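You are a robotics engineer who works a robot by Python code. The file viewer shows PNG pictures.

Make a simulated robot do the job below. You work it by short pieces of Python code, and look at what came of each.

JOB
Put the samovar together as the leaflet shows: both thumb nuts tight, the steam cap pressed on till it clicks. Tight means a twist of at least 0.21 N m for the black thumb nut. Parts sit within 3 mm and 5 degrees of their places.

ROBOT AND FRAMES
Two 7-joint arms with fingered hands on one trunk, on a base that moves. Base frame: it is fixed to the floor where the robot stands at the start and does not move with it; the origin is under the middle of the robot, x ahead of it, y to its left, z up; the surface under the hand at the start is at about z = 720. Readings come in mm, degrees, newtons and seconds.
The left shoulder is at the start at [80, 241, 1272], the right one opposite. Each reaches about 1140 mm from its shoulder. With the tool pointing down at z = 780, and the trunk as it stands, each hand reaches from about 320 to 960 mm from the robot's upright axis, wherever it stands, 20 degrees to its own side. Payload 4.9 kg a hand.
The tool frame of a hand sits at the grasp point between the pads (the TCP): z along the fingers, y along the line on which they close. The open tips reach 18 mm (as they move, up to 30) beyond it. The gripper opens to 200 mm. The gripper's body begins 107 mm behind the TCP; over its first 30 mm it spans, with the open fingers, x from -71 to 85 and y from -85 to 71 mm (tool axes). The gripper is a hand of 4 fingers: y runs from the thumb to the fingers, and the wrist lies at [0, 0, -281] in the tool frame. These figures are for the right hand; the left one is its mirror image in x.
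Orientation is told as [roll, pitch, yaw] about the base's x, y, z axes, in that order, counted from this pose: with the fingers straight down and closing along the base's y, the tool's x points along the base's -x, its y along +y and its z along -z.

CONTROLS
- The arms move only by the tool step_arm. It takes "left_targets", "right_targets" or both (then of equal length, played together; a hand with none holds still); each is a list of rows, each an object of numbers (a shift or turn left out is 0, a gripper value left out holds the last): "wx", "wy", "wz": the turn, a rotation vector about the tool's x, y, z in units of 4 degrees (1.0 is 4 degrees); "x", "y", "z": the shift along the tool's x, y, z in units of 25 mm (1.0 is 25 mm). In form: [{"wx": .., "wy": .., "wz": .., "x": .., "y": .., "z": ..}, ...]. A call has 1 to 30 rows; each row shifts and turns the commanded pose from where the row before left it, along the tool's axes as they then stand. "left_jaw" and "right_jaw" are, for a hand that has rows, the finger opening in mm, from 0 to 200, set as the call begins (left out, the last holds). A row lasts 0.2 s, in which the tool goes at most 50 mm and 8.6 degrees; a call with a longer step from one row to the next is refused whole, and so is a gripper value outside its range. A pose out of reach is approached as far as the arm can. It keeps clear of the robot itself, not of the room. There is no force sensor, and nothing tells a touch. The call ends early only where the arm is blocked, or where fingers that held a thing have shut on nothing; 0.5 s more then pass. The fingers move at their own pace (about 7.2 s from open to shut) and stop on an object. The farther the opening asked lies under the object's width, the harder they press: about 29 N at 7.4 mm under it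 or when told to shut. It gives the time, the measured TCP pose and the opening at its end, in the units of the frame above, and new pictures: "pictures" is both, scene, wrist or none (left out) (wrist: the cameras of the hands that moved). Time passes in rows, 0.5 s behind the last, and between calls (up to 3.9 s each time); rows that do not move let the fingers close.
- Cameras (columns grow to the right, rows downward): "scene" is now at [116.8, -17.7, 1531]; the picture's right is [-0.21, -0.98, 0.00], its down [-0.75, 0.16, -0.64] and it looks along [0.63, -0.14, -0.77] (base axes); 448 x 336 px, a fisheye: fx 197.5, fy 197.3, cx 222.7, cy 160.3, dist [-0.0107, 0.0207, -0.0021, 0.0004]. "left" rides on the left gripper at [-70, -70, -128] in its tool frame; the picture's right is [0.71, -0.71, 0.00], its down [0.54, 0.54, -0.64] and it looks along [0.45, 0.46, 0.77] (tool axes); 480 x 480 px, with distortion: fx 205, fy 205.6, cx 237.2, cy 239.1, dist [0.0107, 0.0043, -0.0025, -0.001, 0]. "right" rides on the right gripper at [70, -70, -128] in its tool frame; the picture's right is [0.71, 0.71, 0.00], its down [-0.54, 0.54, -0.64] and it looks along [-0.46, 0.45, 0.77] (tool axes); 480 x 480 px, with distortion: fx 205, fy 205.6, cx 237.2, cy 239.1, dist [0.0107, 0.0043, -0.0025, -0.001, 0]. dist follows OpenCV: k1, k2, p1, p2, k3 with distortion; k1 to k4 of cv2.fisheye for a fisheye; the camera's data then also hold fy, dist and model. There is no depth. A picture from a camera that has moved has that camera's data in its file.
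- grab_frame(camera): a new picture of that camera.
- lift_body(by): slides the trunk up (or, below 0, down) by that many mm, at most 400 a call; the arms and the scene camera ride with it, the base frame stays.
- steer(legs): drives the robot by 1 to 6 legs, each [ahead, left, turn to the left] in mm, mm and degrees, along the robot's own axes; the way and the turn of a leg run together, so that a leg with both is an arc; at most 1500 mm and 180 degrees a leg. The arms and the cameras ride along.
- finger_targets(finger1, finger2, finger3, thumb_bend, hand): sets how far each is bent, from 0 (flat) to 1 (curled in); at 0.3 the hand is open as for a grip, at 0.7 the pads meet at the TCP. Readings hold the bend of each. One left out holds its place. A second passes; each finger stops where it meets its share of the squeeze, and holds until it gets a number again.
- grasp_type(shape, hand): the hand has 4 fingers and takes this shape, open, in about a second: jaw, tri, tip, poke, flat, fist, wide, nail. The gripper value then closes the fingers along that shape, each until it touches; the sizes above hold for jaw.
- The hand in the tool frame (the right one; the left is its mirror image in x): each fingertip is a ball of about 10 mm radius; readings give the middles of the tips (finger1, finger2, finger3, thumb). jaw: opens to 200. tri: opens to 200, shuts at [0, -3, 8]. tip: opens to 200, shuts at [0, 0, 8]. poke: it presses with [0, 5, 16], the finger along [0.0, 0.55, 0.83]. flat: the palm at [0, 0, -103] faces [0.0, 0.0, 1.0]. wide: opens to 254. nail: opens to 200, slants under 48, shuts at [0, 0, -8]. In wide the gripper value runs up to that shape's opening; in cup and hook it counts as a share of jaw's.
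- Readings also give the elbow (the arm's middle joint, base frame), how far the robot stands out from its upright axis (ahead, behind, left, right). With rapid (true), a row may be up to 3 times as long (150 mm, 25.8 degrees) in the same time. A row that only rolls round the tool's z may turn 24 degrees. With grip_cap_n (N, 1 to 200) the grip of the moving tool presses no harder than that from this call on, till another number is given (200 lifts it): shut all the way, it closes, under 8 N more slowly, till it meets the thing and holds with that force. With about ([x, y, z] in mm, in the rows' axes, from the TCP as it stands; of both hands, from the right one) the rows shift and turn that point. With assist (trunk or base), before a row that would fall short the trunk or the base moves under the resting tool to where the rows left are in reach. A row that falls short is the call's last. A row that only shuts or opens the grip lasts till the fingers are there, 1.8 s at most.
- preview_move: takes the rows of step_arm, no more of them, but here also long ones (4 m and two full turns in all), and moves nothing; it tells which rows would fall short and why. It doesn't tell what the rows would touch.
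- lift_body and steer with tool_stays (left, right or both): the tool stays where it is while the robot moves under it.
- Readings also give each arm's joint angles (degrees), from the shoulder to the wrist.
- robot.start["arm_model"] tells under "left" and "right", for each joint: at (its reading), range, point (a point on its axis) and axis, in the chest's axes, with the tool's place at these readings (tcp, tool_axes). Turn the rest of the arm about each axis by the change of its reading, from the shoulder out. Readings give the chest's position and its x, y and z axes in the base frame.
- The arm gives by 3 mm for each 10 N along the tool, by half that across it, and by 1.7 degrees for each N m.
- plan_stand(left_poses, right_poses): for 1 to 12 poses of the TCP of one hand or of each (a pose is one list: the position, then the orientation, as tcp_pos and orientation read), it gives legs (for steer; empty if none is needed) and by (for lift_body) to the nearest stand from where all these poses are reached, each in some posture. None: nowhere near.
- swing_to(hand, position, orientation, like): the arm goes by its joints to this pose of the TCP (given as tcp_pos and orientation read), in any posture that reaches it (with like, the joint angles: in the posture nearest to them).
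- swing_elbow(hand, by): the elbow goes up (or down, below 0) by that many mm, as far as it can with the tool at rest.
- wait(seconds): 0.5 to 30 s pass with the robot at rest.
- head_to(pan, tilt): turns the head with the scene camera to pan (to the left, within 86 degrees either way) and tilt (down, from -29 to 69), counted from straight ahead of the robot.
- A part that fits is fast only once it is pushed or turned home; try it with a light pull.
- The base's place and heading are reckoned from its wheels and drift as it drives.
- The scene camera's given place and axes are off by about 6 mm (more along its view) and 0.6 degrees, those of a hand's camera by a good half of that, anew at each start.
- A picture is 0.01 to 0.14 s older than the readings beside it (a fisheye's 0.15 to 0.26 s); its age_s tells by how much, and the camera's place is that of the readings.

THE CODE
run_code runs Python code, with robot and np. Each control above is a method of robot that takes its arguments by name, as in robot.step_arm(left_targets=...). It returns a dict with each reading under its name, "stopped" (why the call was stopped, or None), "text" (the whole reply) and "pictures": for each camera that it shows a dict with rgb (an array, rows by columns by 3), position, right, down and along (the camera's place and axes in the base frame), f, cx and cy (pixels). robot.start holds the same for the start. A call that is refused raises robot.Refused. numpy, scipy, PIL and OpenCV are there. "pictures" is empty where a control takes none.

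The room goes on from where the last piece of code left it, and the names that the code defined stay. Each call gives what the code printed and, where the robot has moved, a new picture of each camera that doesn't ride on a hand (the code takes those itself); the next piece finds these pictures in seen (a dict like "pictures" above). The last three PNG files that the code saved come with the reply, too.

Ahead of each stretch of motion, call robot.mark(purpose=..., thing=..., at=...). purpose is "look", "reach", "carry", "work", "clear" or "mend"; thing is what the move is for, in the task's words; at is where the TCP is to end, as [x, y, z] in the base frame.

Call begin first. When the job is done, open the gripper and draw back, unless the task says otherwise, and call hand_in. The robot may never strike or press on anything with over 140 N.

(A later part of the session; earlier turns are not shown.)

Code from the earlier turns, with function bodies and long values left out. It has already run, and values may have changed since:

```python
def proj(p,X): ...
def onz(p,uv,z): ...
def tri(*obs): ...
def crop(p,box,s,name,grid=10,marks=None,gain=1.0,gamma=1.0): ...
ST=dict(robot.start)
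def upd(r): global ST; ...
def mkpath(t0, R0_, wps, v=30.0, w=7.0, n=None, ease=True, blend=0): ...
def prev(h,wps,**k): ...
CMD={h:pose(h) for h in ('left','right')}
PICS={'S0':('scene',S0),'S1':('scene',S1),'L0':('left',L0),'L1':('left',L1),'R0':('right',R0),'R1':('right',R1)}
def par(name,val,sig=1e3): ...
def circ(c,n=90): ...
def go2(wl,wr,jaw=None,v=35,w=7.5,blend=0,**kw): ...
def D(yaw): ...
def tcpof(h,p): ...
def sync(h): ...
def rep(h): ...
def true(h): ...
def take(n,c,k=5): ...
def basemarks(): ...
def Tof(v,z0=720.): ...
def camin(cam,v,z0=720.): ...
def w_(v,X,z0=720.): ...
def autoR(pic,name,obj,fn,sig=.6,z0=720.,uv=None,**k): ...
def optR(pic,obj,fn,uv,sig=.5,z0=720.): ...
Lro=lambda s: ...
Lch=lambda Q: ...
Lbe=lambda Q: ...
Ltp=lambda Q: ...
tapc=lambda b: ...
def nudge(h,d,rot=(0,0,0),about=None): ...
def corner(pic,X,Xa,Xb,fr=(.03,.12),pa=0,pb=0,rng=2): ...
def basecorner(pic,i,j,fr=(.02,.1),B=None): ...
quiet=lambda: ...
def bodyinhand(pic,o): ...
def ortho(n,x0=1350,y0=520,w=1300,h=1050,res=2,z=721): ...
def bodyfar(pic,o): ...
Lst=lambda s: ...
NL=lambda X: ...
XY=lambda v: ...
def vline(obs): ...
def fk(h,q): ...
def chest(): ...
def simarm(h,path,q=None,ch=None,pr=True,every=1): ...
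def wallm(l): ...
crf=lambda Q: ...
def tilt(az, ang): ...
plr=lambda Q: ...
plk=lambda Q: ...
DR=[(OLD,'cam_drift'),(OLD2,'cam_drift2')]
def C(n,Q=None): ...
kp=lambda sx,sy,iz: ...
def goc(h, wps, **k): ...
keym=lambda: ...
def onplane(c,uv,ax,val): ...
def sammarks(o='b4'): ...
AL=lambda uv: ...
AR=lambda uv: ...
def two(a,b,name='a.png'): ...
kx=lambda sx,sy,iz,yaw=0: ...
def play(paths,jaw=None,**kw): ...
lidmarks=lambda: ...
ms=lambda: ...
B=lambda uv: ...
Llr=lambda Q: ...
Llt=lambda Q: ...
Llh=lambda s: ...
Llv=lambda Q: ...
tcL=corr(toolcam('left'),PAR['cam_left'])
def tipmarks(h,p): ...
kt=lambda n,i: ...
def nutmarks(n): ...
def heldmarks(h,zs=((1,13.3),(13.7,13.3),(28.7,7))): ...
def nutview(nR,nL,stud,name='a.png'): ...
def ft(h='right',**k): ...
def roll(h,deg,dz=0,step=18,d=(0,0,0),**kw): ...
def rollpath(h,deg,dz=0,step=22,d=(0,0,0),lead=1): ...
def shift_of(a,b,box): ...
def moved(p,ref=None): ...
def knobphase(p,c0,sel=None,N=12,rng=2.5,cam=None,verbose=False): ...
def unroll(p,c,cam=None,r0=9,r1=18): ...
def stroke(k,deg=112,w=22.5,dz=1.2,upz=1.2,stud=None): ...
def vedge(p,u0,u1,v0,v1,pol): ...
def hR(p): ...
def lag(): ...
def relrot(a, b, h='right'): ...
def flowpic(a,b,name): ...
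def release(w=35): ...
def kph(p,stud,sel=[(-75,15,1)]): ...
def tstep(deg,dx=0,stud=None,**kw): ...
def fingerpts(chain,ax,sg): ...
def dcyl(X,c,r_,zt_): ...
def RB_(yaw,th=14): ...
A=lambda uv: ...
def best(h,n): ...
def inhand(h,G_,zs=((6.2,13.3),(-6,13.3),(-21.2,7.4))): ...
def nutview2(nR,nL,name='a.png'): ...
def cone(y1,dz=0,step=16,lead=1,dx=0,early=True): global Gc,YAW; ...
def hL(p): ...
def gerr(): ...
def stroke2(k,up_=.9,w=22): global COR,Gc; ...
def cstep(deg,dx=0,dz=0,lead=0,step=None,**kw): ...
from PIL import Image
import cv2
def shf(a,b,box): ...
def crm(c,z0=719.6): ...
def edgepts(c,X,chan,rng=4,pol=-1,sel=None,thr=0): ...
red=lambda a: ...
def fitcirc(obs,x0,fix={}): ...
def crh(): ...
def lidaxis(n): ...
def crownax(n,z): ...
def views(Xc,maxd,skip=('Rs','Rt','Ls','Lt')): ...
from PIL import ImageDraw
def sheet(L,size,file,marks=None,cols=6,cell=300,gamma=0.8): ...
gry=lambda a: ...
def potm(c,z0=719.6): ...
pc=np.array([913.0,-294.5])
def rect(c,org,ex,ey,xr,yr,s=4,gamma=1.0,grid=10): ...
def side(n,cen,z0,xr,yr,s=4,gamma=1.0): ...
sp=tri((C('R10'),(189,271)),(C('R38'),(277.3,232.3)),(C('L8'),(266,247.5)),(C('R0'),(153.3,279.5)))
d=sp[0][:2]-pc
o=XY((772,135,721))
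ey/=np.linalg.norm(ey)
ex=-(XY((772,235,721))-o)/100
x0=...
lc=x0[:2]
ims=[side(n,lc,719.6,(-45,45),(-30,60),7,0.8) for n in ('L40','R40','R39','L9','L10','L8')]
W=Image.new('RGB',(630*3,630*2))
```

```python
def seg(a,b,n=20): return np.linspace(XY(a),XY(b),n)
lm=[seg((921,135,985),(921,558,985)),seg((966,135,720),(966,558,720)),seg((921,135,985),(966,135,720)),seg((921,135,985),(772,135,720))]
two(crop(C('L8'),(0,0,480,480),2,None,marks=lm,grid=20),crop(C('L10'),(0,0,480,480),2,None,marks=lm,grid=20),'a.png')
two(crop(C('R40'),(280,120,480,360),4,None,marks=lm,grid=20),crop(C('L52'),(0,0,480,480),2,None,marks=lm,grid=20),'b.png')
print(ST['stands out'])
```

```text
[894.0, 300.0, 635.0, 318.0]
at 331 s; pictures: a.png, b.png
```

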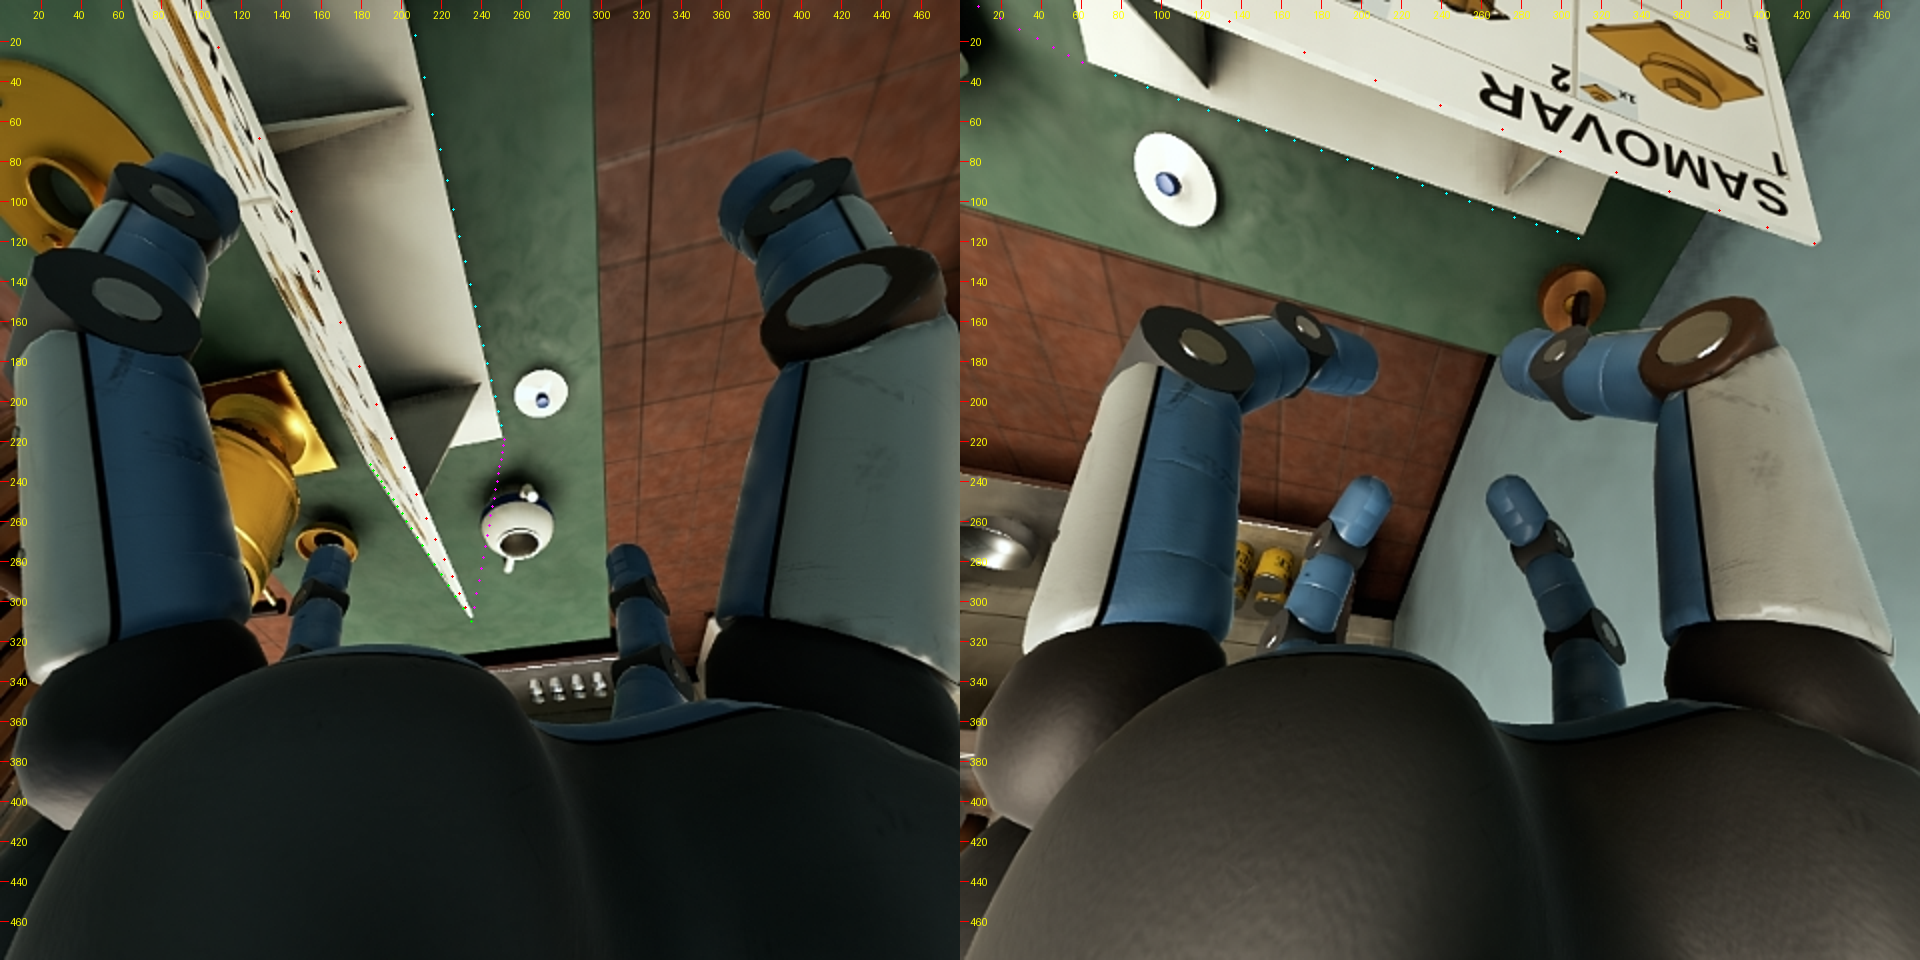

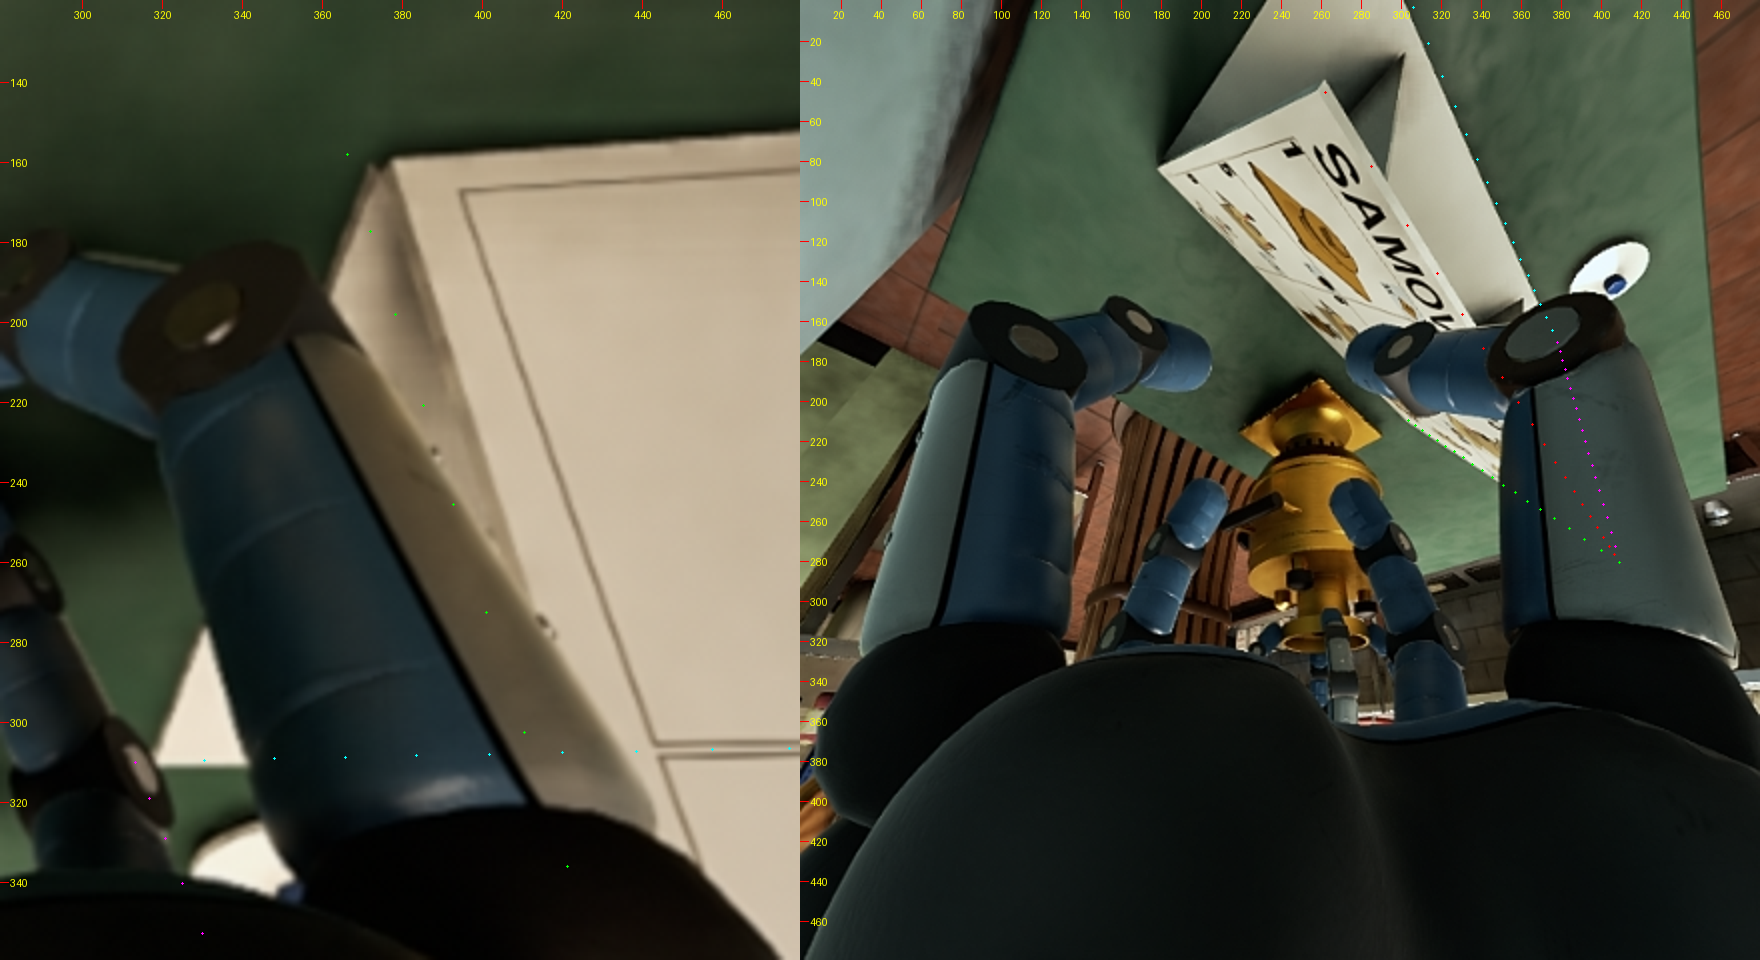

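```python
robot.mark(purpose="clear",thing="crown",at=[699.5,3.3,1085])
sync('left')
tl,Rl=CMD['left']; tr,Rr=CMD['right']
pr_=[(tr+np.array([0,0,z]),Rr) for z in (1.5,3.0,8,24,46,61)]
pl_=mkpath(tl,Rl,[(tl+np.array([0,0,25]),tilt(28,8)@D(85))],n=6)
print(type(pl_),len(pl_))
r=play({'left':pl_,'right':pr_},jaw={'right':126,'left':32})
take('R57','right');take('L53','left');take('S15','scene'); rep('right');rep('left')
c=C('R57'); x0=[700.3,3.4,1026.8,46]
uv=edgepts(c,circ([700.3,3.4,1026.8,42.3],60),red,rng=2.5,pol=1,thr=8,sel=lambda u:u[1]>175)
print(fitcirc([(c,uv)],x0,{2:1026.8}))
mk=[circ([700.3,3.4,1026.8,46],60),circ([700.3,3.4,1014.8,42.3],60),circ([700.3,3.4,959.4,82.7],100)]
two(crop(c,(140,80,340,280),5,None,grid=10,gamma=0.7,marks=mk),crop(C('S15'),(40,60,280,260),4,None,grid=20),'a.png')
print(ST['stands out'])
```

```text
<class 'list'> 6
left t 332.8 pos [964.7, 200.9, 1058.8] ori [6.9, 4.3, 85.5] w 32.2 q [51.8, 98.1, -92.8, 64.0, 105.2, -95.1, -154.4] elb [613.0, 389.2, 1327.2] stop None
   err [0.6 0.2 0.4] [0.1 0.2 0.2]
right t 332.8 pos [697.5, 2.1, 1083.7] ori [0.2, -0.2, -64.0] w 124.7 q [-1.3, 94.2, -82.1, 86.5, 93.2, -97.9, 44.1] elb [510.5, -368.8, 1307.4] stop None
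   err [-1.2 -0.9 -1.3] [-0.1 -0.3 -0.3]
   cam-tcp right [ 698.3    2.1 1083.9] [0.25, -0.17, -64.0] err [-0.4 -0.9 -1.1] [-0.04, -0.29, -0.3]
   tips [[71.4, -1.0, 8.0], [0.5, 72.5, 8.2], [-71.7, -0.1, 7.9], [0.4, -72.3, 8.3]] [0.45, 0.45, 0.45, 0.45]
   cam-tcp left [ 964.4  200.9 1058.9] [6.92, 4.37, 85.46] err [0.2 0.2 0.5] [-0.0, 0.2, 0.19]
   tips [[-25.6, -0.4, 8.2], [-0.1, 26.1, 7.6], [26.8, -0.6, 8.0], [0.6, -26.1, 8.2]] [0.64, 0.64, 0.64, 0.64]
(array([ 700.9,    3.4, 1026.8,   42.2]), 0.12889829747802395)
[866.0, 300.0, 647.0, 317.0]
at 333 s; pictures: scene, a.png
```

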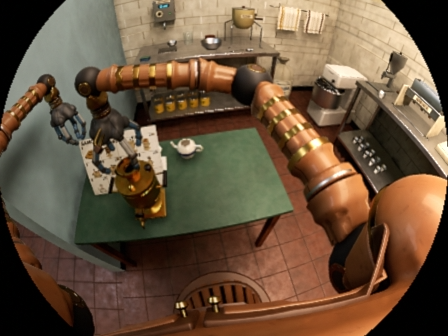

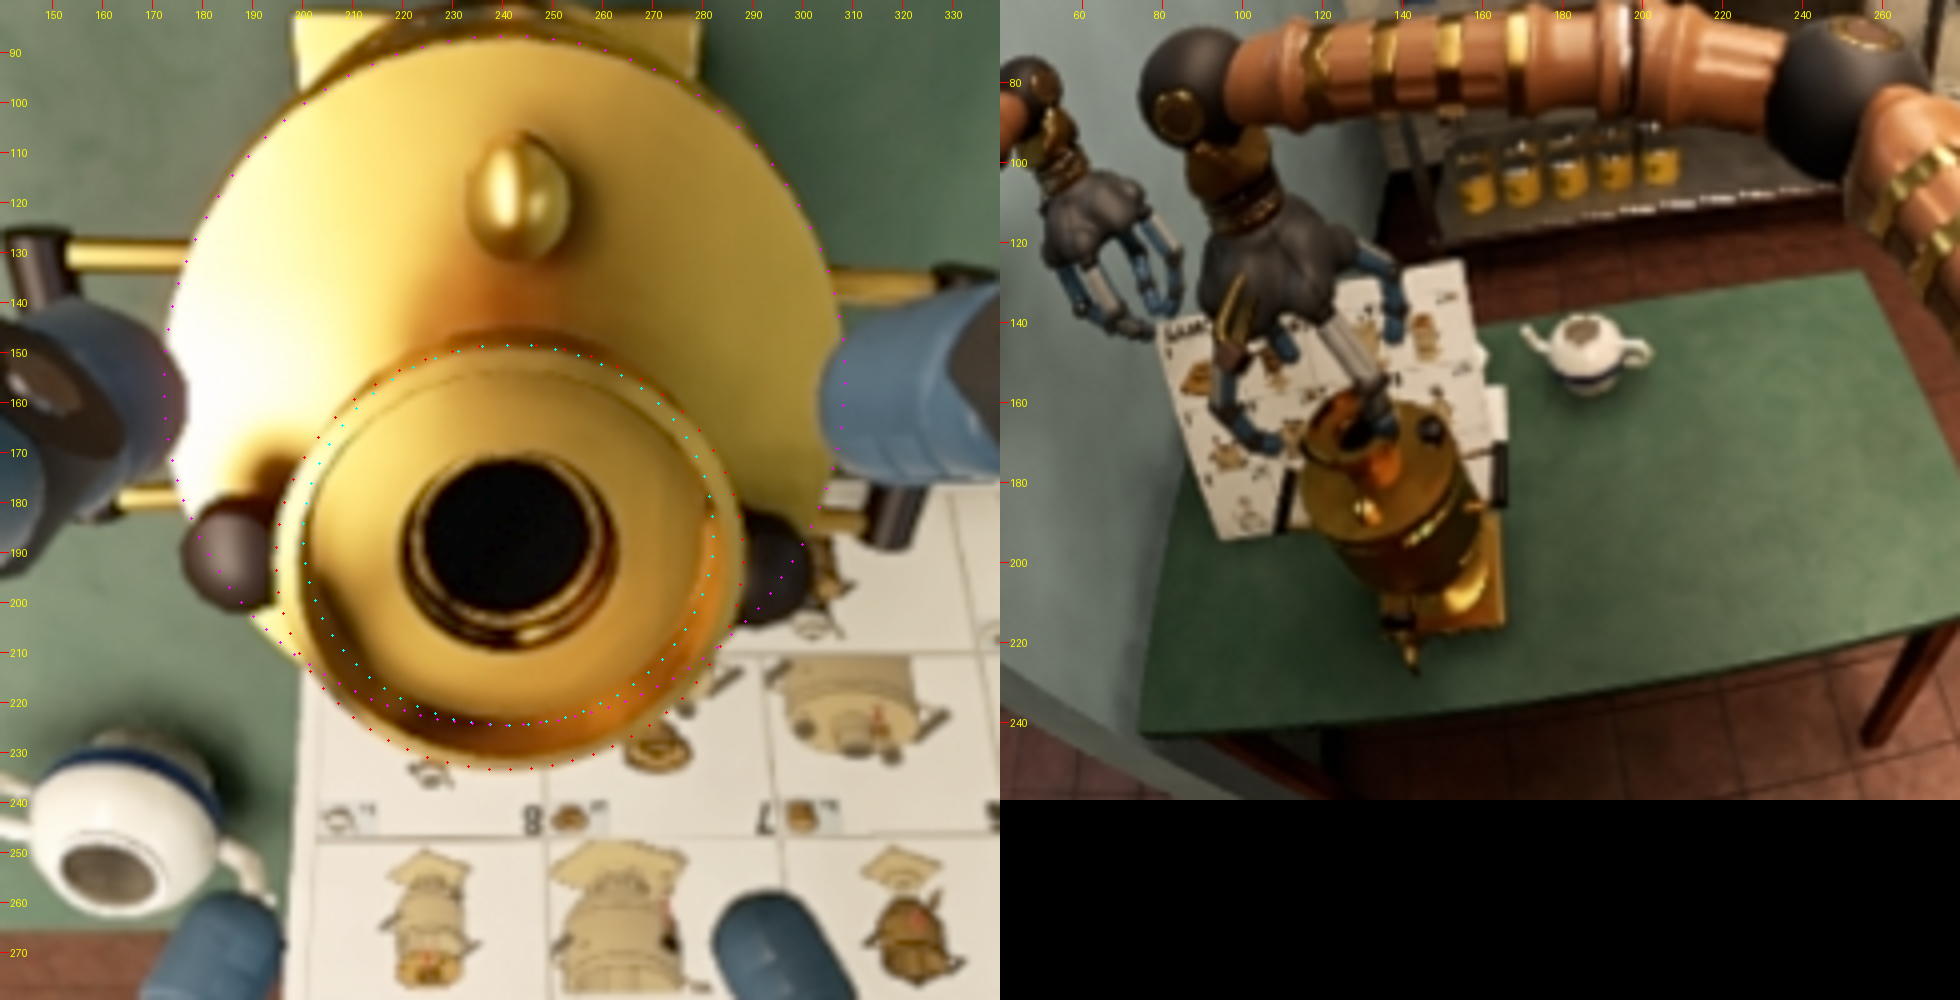

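```python
robot.mark(purpose="reach",thing="teapot",at=[913,-294.5,770])
r=robot.steer(legs=[[90,-35,0]]); upd(r); print(r['stopped'],ST['robot x, y, heading'],ST['stands out'])
DR.append((set(PICS),'cam_drift4'));par('cam_drift4',[0,0,0],np.array([3,3,.4]))
sync('left');sync('right')
take('R58','right');take('L54','left');take('S16','scene'); rep('right');rep('left')
mk=[circ([700.3,3.4,1026.8,46],60),circ([700.3,3.4,959.4,82.7],100),circ([*pc,804.5,31.5],40),circ([*lc,728,32.3],40)]
two(crop(C('R58'),(0,0,480,480),2,None,grid=20,marks=mk),crop(C('L54'),(0,0,480,480),2,None,grid=20,marks=mk),'a.png')
wl=[(XY((1035,330,1040)),D(105)),(XY((1035,215,950)),D(116)),(np.array([lc[0],lc[1],800]),D(116))]
wr=[(XY((840,40,1075)),D(-75)),(XY((945,0,980)),D(-84)),(np.array([pc[0],pc[1]-2,850]),D(-84))]
print(NL(CMD['left'][0]),NL(CMD['right'][0]))
prev('left',wl,blend=50);prev('right',wr,blend=50)
```

```text
None [144.3, -86.3, -18.0] [868.0, 300.0, 646.0, 318.0]
   cam-tcp right [ 772.6  -57.2 1084. ] [0.13, 0.08, -63.92] err [0. 0. 0.] [0.0, 0.0, 0.0]
   tips [[71.4, -1.0, 8.0], [0.5, 72.5, 8.2], [-71.7, -0.1, 7.9], [0.4, -72.3, 8.3]] [0.45, 0.45, 0.45, 0.45]
   cam-tcp left [1037.8  140.7 1058.6] [6.99, 4.29, 85.51] err [0. 0. 0.] [0.0, 0.0, 0.0]
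   tips [[-25.6, -0.4, 8.2], [-0.1, 26.1, 7.6], [26.8, -0.6, 8.0], [0.6, -26.1, 8.2]] [0.64, 0.64, 0.64, 0.64]
[ 937.9  466.  1058.6] [ 750.2  193.6 1084. ]
18 every row is in reach
left fingertips at the last pose, as now bent (base frame): [[1020.0, -117.0, 792.0], [1007.0, -152.0, 792.0], [1042.0, -164.0, 792.0], [1054.0, -129.0, 792.0]]
18 every row is in reach
right fingertips at the last pose, as now bent (base frame): [[905.0, -226.0, 842.0], [985.0, -290.0, 843.0], [921.0, -369.0, 843.0], [842.0, -305.0, 842.0]]
at 335 s; pictures: scene, a.png
```

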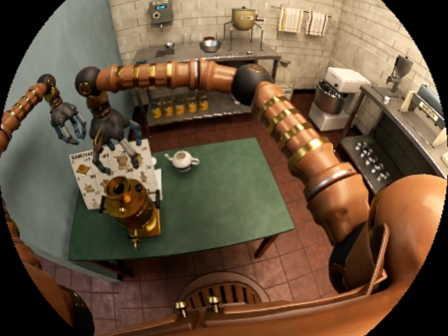

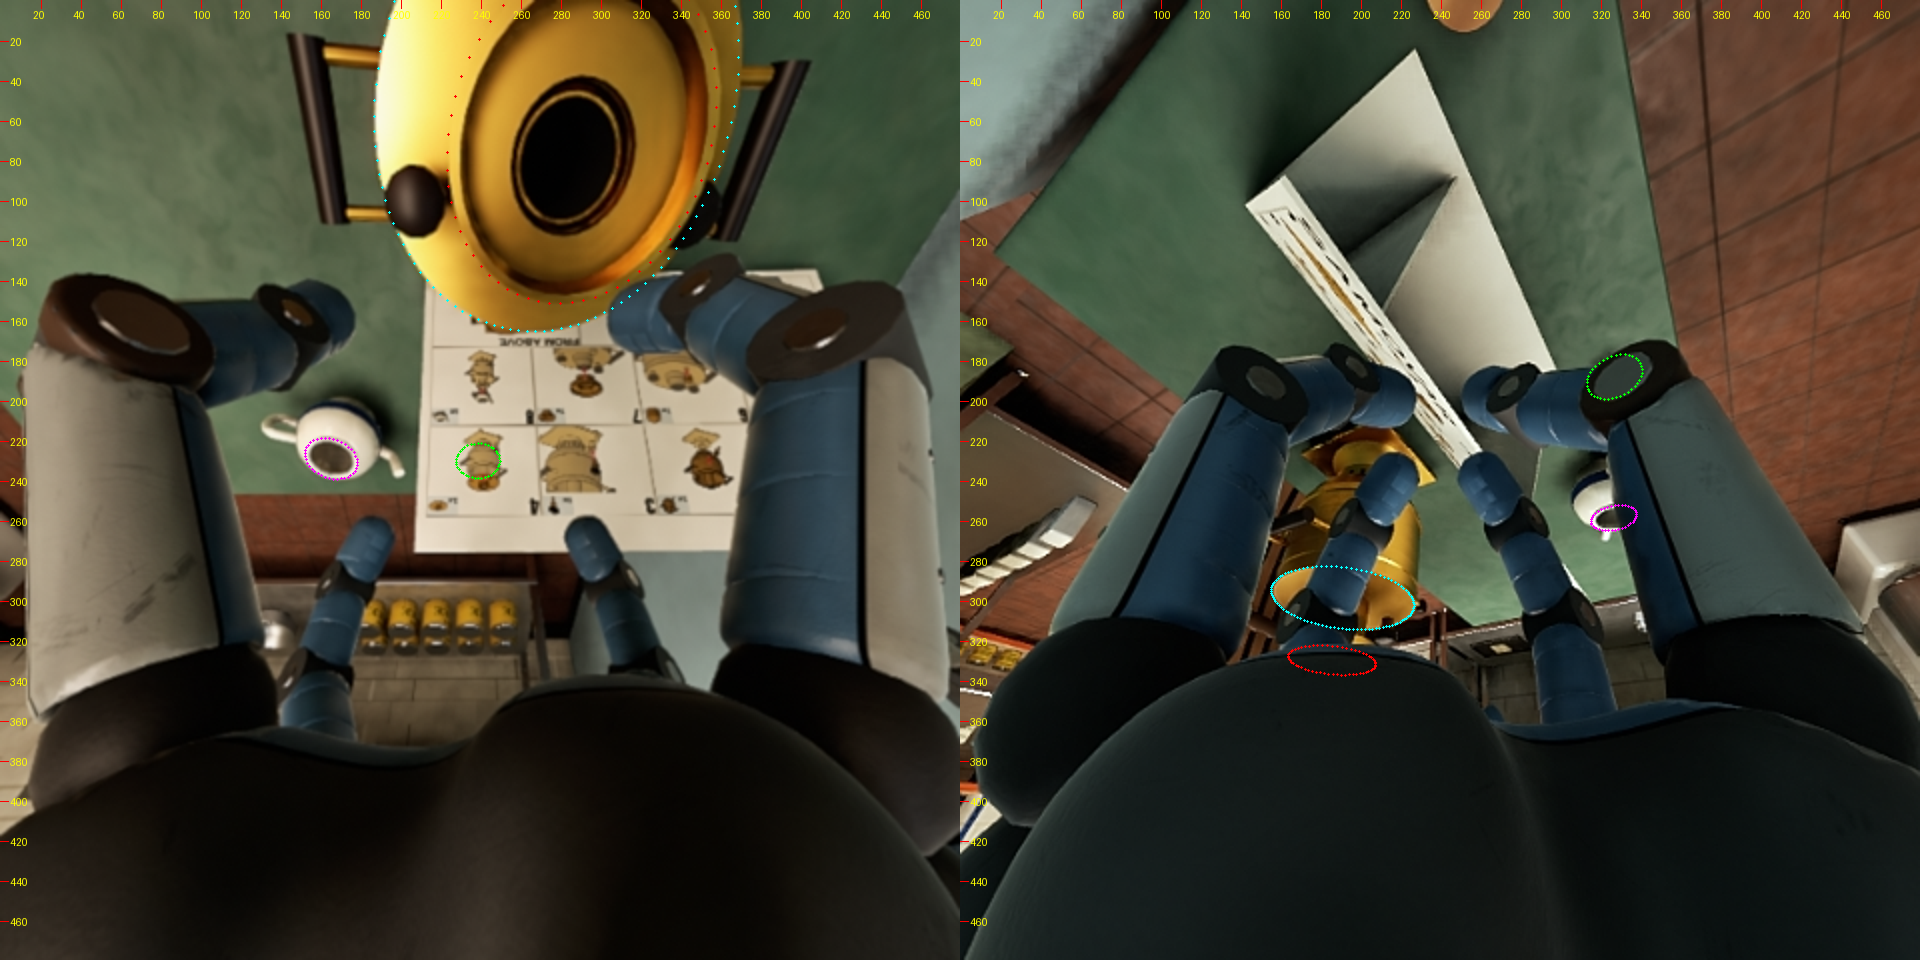

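```python
robot.mark(purpose="reach",thing="teapot and teapot lid",at=[913,-294.5,770])
r=go2(wl,wr,v=32,blend=50)
take('R59','right');take('L55','left');take('S17','scene'); rep('right');rep('left')
mk=[circ([*pc,804.5,31.5],40),circ([*pc,770.6,53.5],60),circ([*lc,728,32.3],40),circ([*lc,744,7.5],20)]
two(crop(C('R59'),(120,90,360,330),4,None,grid=20,marks=mk),crop(C('L55'),(180,130,300,250),8,None,grid=10,marks=mk),'a.png')
two(crop(C('L55'),(0,0,480,480),2,None,grid=20,marks=mk),crop(C('S17'),(40,60,280,260),4,None,grid=20),'b.png')
print(NL(np.array(ST['left_elbow'])))
```

```text
left t 339.1 pos [1032.9, -139.5, 798.0] ori [0.1, 0.1, 115.7] w 32.2 q [25.8, 82.5, -104.5, 57.2, 91.4, -73.3, -104.2] elb [737.4, 139.7, 1202.4] stop None
   err [ 1.8  2.6 -2. ] [-0.1  0.  -0.3]
right t 339.1 pos [913.2, -297.3, 850.8] ori [0.3, -0.3, -84.0] w 124.7 q [10.1, 79.4, -91.6, 64.6, 80.5, -83.8, 31.1] elb [554.5, -507.8, 1187.9] stop None
   err [ 0.2 -0.8  0.8] [-0.3 -0.3  0. ]
   cam-tcp right [ 913.9 -297.5  850.9] [0.24, -0.32, -83.98] err [ 0.9 -1.   0.9] [-0.29, -0.27, 0.02]
   tips [[71.4, -1.0, 8.0], [0.5, 72.5, 8.2], [-71.7, -0.1, 7.9], [0.4, -72.3, 8.3]] [0.45, 0.45, 0.45, 0.45]
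   cam-tcp left [1032.5 -140.4  799.4] [0.06, 0.12, 115.67] err [ 1.4  1.7 -0.6] [-0.14, 0.0, -0.33]
   tips [[-25.6, -0.4, 8.2], [-0.1, 26.1, 7.6], [26.8, -0.6, 8.0], [0.6, -26.1, 8.2]] [0.64, 0.64, 0.64, 0.64]
[ 653.7  368.7 1202.4]
at 339 s; pictures: scene, a.png, b.png
```

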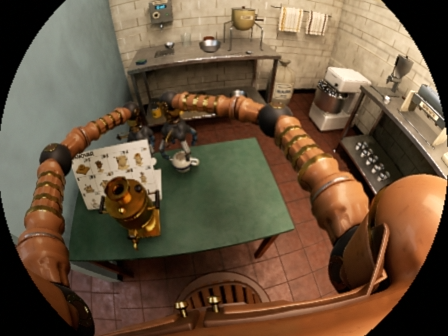

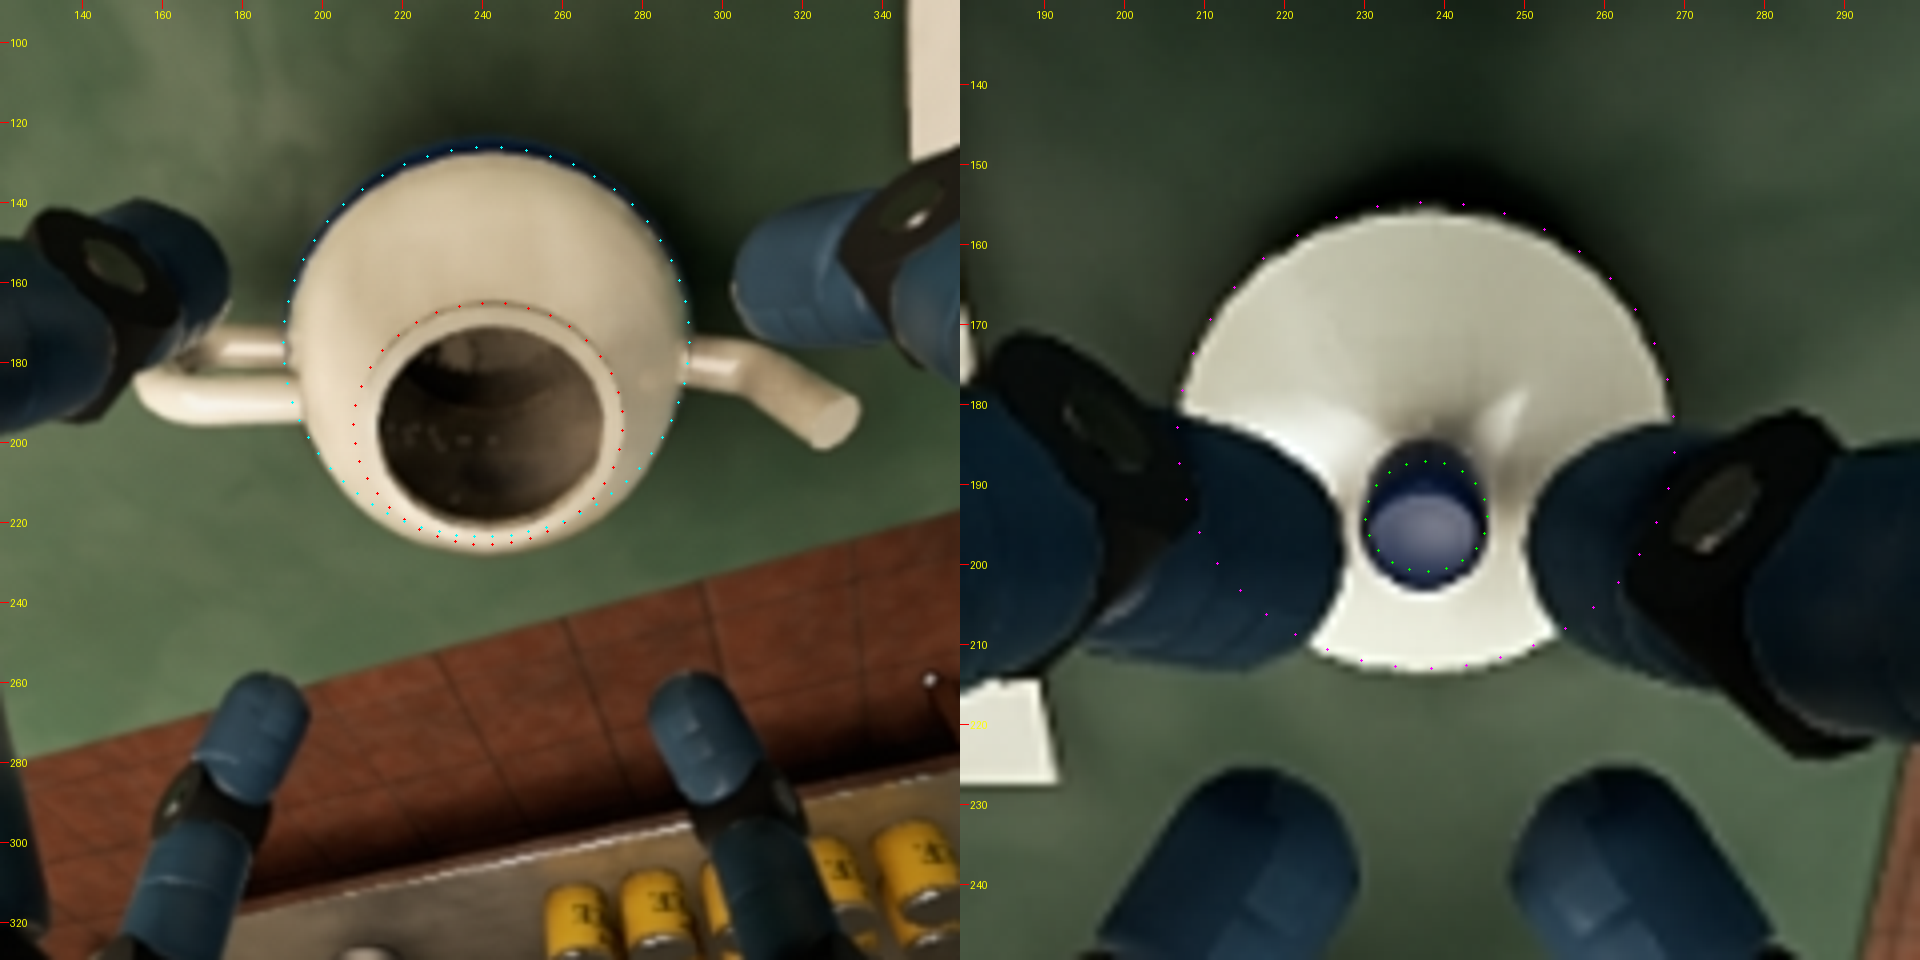

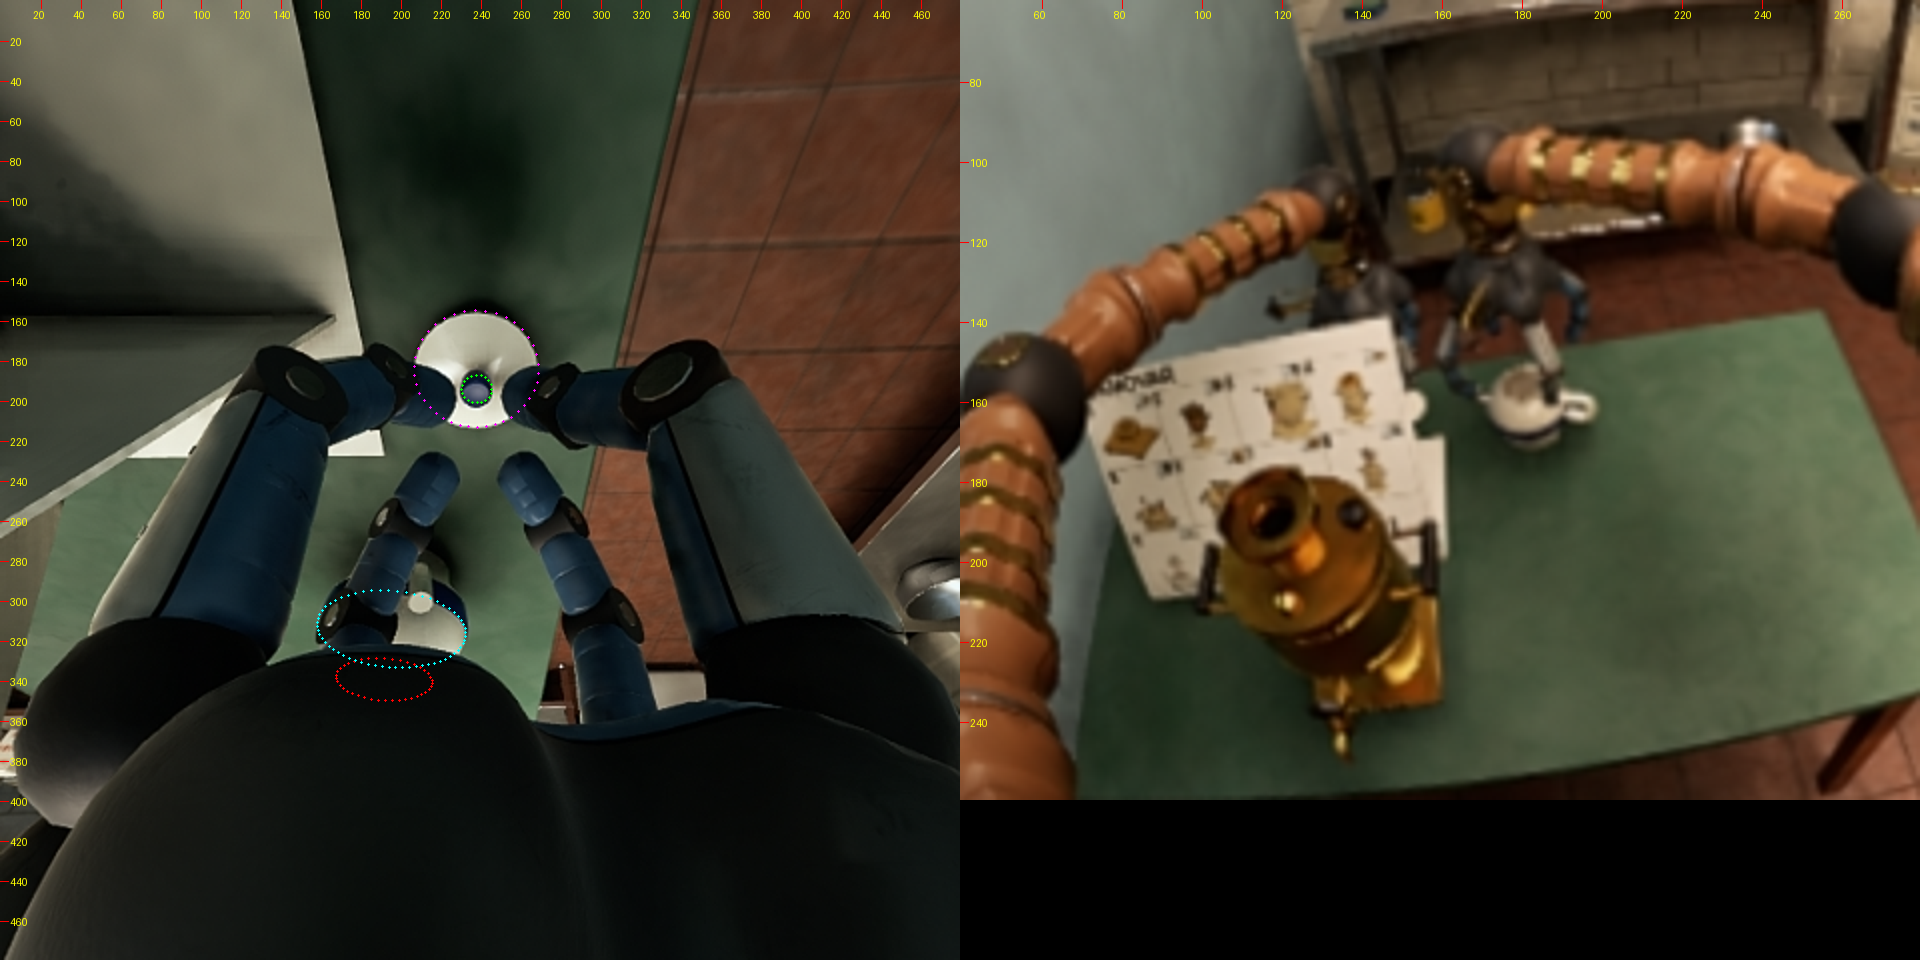

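```python
c=C('R59')
uv=edgepts(c,circ([*pc,804.5,26.5],60),gry,rng=3,pol=1,thr=15)
pm=fitcirc([(c,uv)],[*pc,804.5,26.5],{2:804.5});print(pm)
c2=C('L55')
uv2=edgepts(c2,circ([*lc,728,32.3],90),gry,rng=2.5,pol=-1,thr=25,sel=lambda u:u[1]<178 or (u[1]>205 and 226<u[0]<251))
lm_=fitcirc([(c2,uv2)],[*lc,728,32.3],{2:728});print(lm_)
sp=tri((c,(327.3,195)),(c2,(209.3,300.3)));print(sp)
d=sp[0][:2]-pm[0][:2];print(np.degrees(np.arctan2(d[1],d[0])),np.linalg.norm(d))
for z in (785,787,789):
    h=onz(c,(172,189),z); d=sp[0][:2]-h[:2]; d2=pm[0][:2]-h[:2]; print(z,np.degrees(np.arctan2(d[1],d[0])),np.degrees(np.arctan2(d2[1],d2[0])))
two(crop(c,(280,160,350,220),13,None,grid=5),crop(c2,(185,275,235,325),16,None,grid=5),'a.png')
```

```text
(array([ 913.4, -294.1,  804.5,   26.6]), 0.10638677200409674)
(array([1030.6, -142.8,  728. ,   32.1]), 0.09027130849028708)
(array([ 966.6, -229.7,  795.5]), array([0.2, 0.2]))
50.43416955638038 83.52181978125235
785 50.66341287267504 50.934510211551526
787 50.28682421888985 50.11088791487538
789 49.90691301494221 49.27131456597851
at 339 s; pictures: a.png
```

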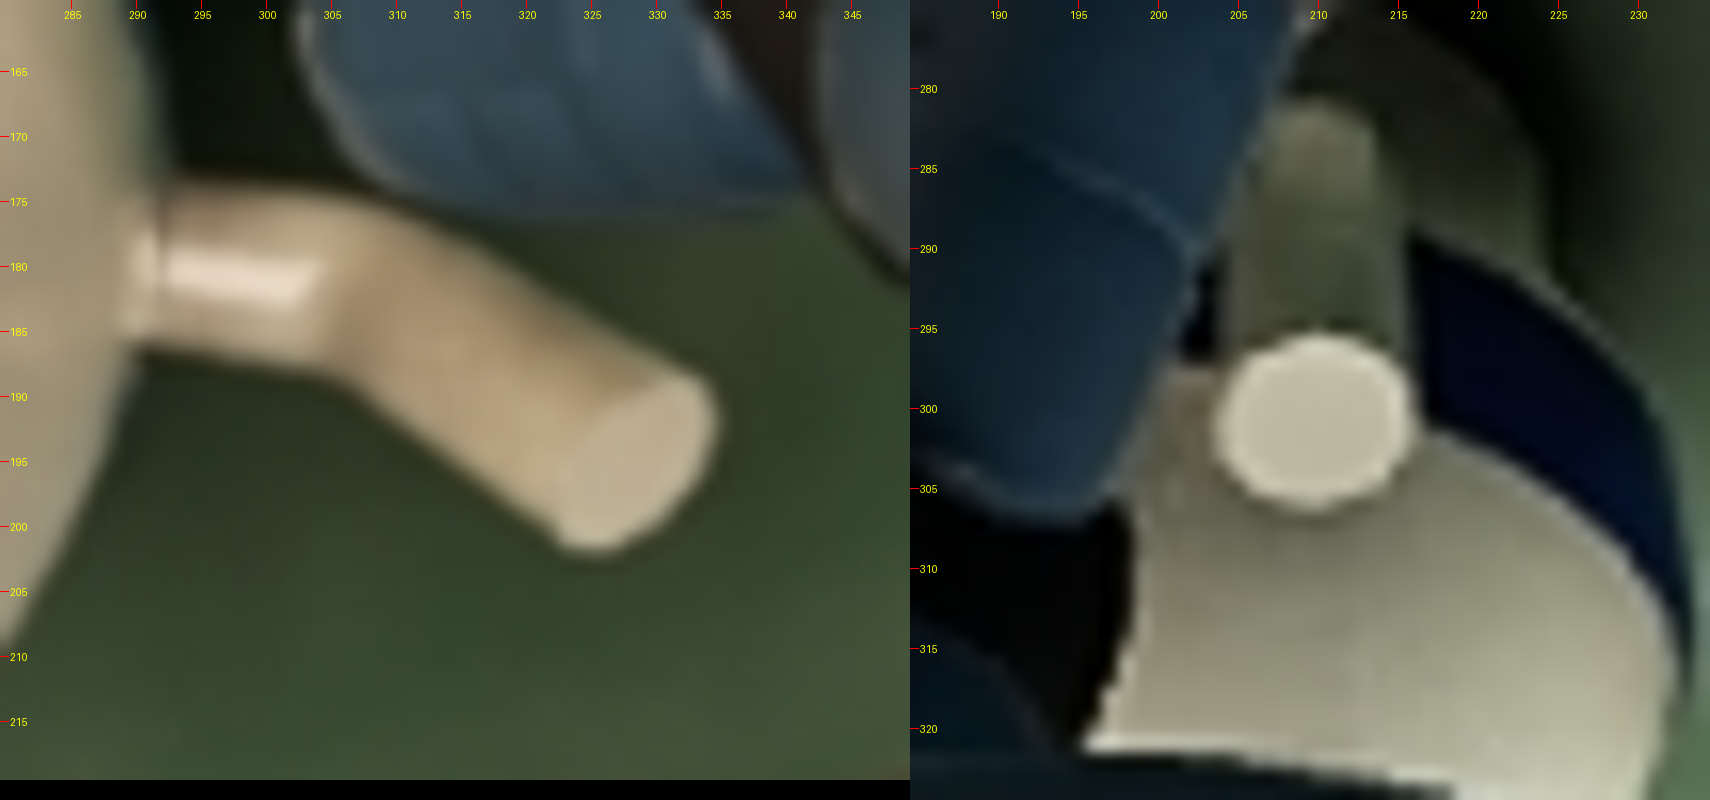

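```python
pc=pm[0][:2]; lc=lm_[0][:2]
sync('left');sync('right')
r=go2([(np.array([*lc,780]),D(116)),(np.array([*lc,753]),D(116))],[(np.array([*pc,815]),D(-84.7)),(np.array([*pc,770]),D(-84.7))],v=20)
take('R60','right');take('L56','left'); rep('right');rep('left')
mk=[circ([*pc,804.5,26.6],40),circ([*pc,770.6,53.5],60),circ([*lc,728,32.1],40),circ([*lc,744,7.5],20)]
two(crop(C('R60'),(90,110,390,350),3,None,grid=20,marks=mk),crop(C('L56'),(180,160,300,280),8,None,grid=10,marks=mk),'a.png')
def lidin(n,z0=25):
    tc=dict(tcL); tc['rgb']=C(n)['rgb']
    uv=edgepts(tc,circ([0,0,z0,32.1],140),gry,rng=5,pol=-1,thr=25,sel=lambda u:abs(u[0]-238)<17 and u[1]<200 or abs(u[0]-238)<6)
    return tc,uv
```

```text
left t 340.9 pos [1030.3, -141.9, 754.5] ori [-0.1, -0.2, 116.3] w 32.2 q [23.8, 79.6, -106.3, 53.2, 90.8, -70.6, -104.9] elb [734.6, 123.8, 1175.3] stop None
   err [-0.3  0.9  1.5] [ 0.2 -0.   0.3]
right t 340.9 pos [911.8, -292.6, 770.4] ori [-0.3, 0.5, -84.6] w 124.7 q [7.7, 74.2, -93.5, 58.5, 78.4, -78.6, 29.0] elb [552.4, -488.1, 1143.4] stop None
   err [-1.6  1.5  0.4] [0.5 0.3 0.1]
   cam-tcp right [ 912.7 -292.7  770. ] [-0.23, 0.44, -84.57] err [-0.7  1.5  0. ] [0.42, 0.27, 0.13]
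   tips [[71.4, -1.0, 8.0], [0.5, 72.5, 8.2], [-71.7, -0.1, 7.9], [0.4, -72.3, 8.3]] [0.45, 0.45, 0.45, 0.45]
   cam-tcp left [1029.8 -142.2  754.5] [-0.13, -0.18, 116.29] err [-0.8  0.6  1.5] [0.22, -0.04, 0.29]
   tips [[-25.6, -0.4, 8.2], [-0.1, 26.1, 7.6], [26.8, -0.6, 8.0], [0.6, -26.1, 8.2]] [0.64, 0.64, 0.64, 0.64]
at 341 s; pictures: scene, a.png
```

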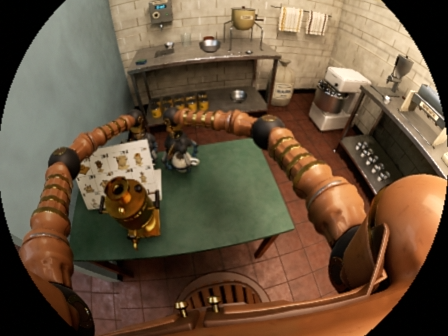

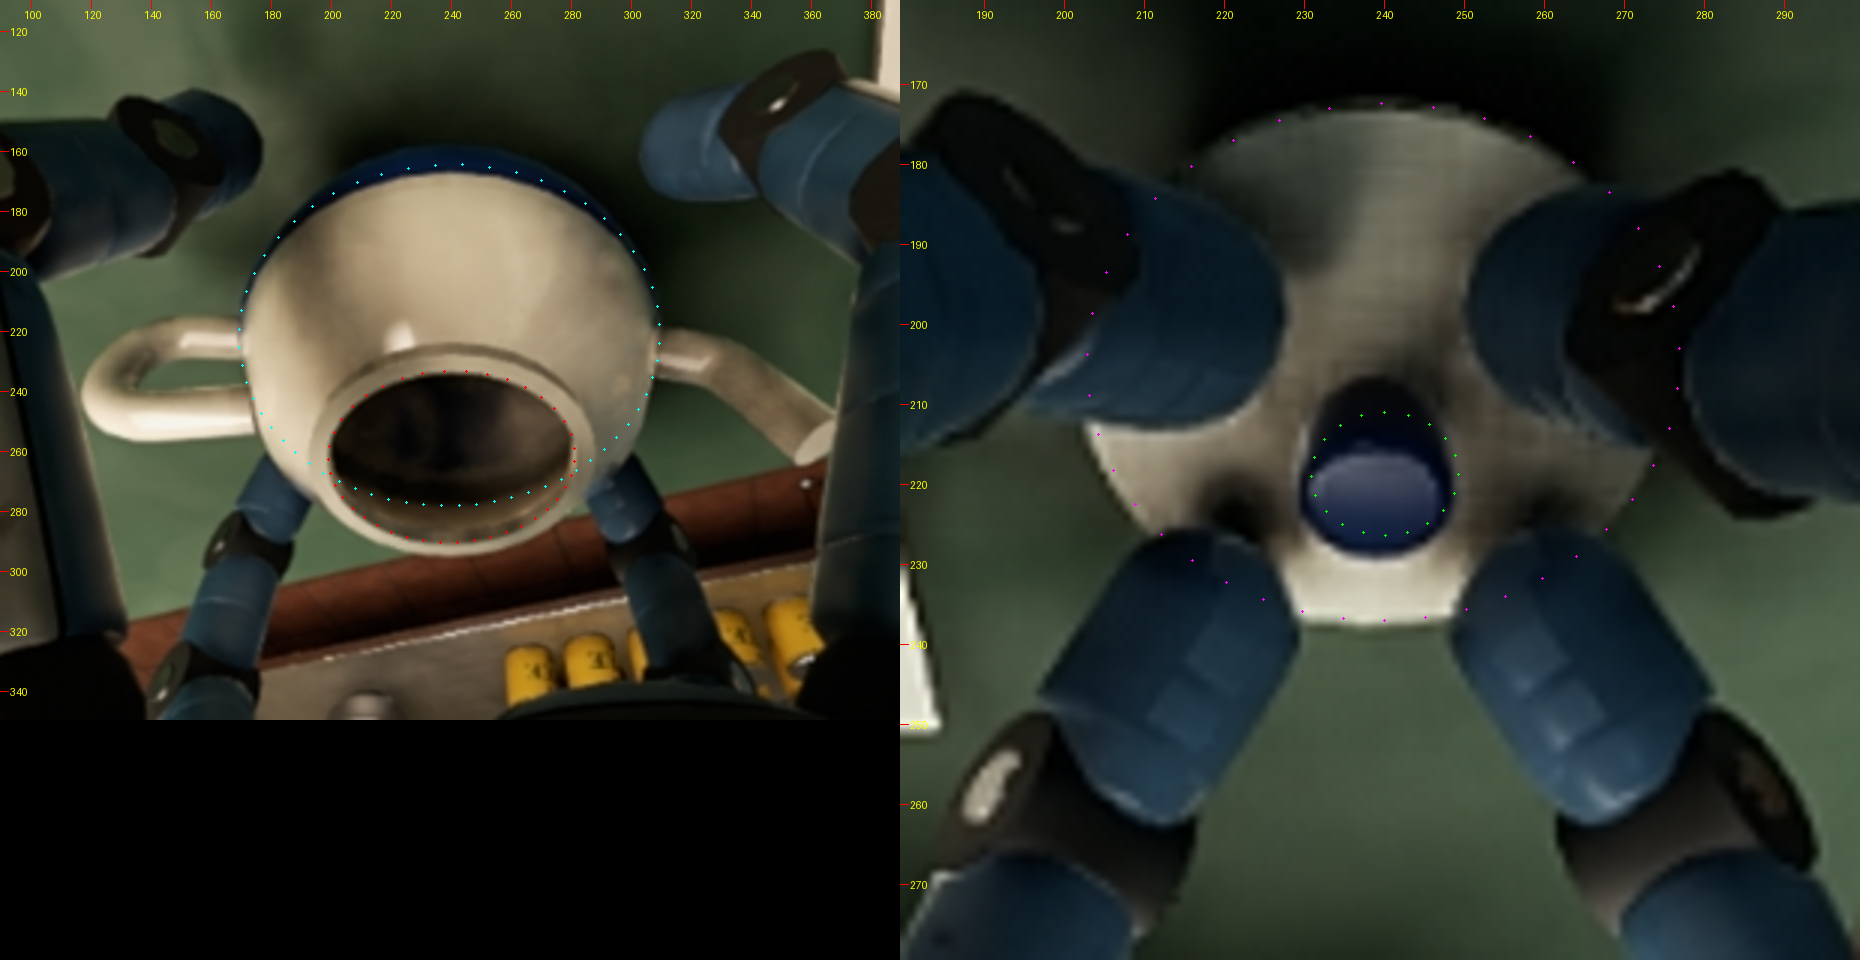

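```python
a=nudge('left',np.array([0.2,-0.3,-2.0])); b=nudge('right',np.array([0.7,-1.3,0]))
r=play({'left':[a,a,a],'right':[b,b,b]},jaw={'left':0,'right':0},grip_cap_n=15)
take('R61','right');take('L57','left'); rep('right');rep('left')
two(crop(C('R61'),(90,110,390,350),3,None,grid=20,marks=mk),crop(C('L57'),(180,160,300,280),8,None,grid=10,marks=mk,gamma=0.7),'a.png')
```

```text
left t 341.9 pos [1030.5, -143.2, 755.2] ori [-0.1, -0.1, 116.3] w 8.8 q [23.6, 79.5, -106.1, 52.8, 90.9, -70.6, -105.2] elb [732.4, 121.9, 1175.1] stop None
   err [-0.3 -0.1  4.2] [ 0.1 -0.   0.3]
right t 341.9 pos [912.0, -294.9, 770.9] ori [-0.2, 0.5, -84.6] w 102.7 q [7.7, 74.1, -93.5, 58.3, 78.3, -78.6, 28.8] elb [552.4, -488.1, 1143.4] stop None
   err [-2.1  0.5  0.9] [0.5 0.2 0.1]
   cam-tcp right [ 913.  -294.7  770.8] [-0.17, 0.44, -84.53] err [-1.1  0.8  0.8] [0.42, 0.21, 0.17]
   tips [[60.8, -0.2, 7.7], [0.4, 61.2, 8.3], [-61.3, -0.2, 7.4], [0.1, -59.6, 8.4]] [0.5, 0.49, 0.5, 0.5]
   cam-tcp left [1030.  -143.3  755.9] [-0.05, -0.05, 116.3] err [-0.8 -0.2  4.9] [0.07, -0.02, 0.3]
   tips [[-17.0, -0.1, 10.0], [-1.0, 17.5, 10.1], [16.0, -0.7, 8.0], [0.0, -16.6, 9.0]] [0.67, 0.66, 0.67, 0.68]
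at 342 s; pictures: scene, a.png
```

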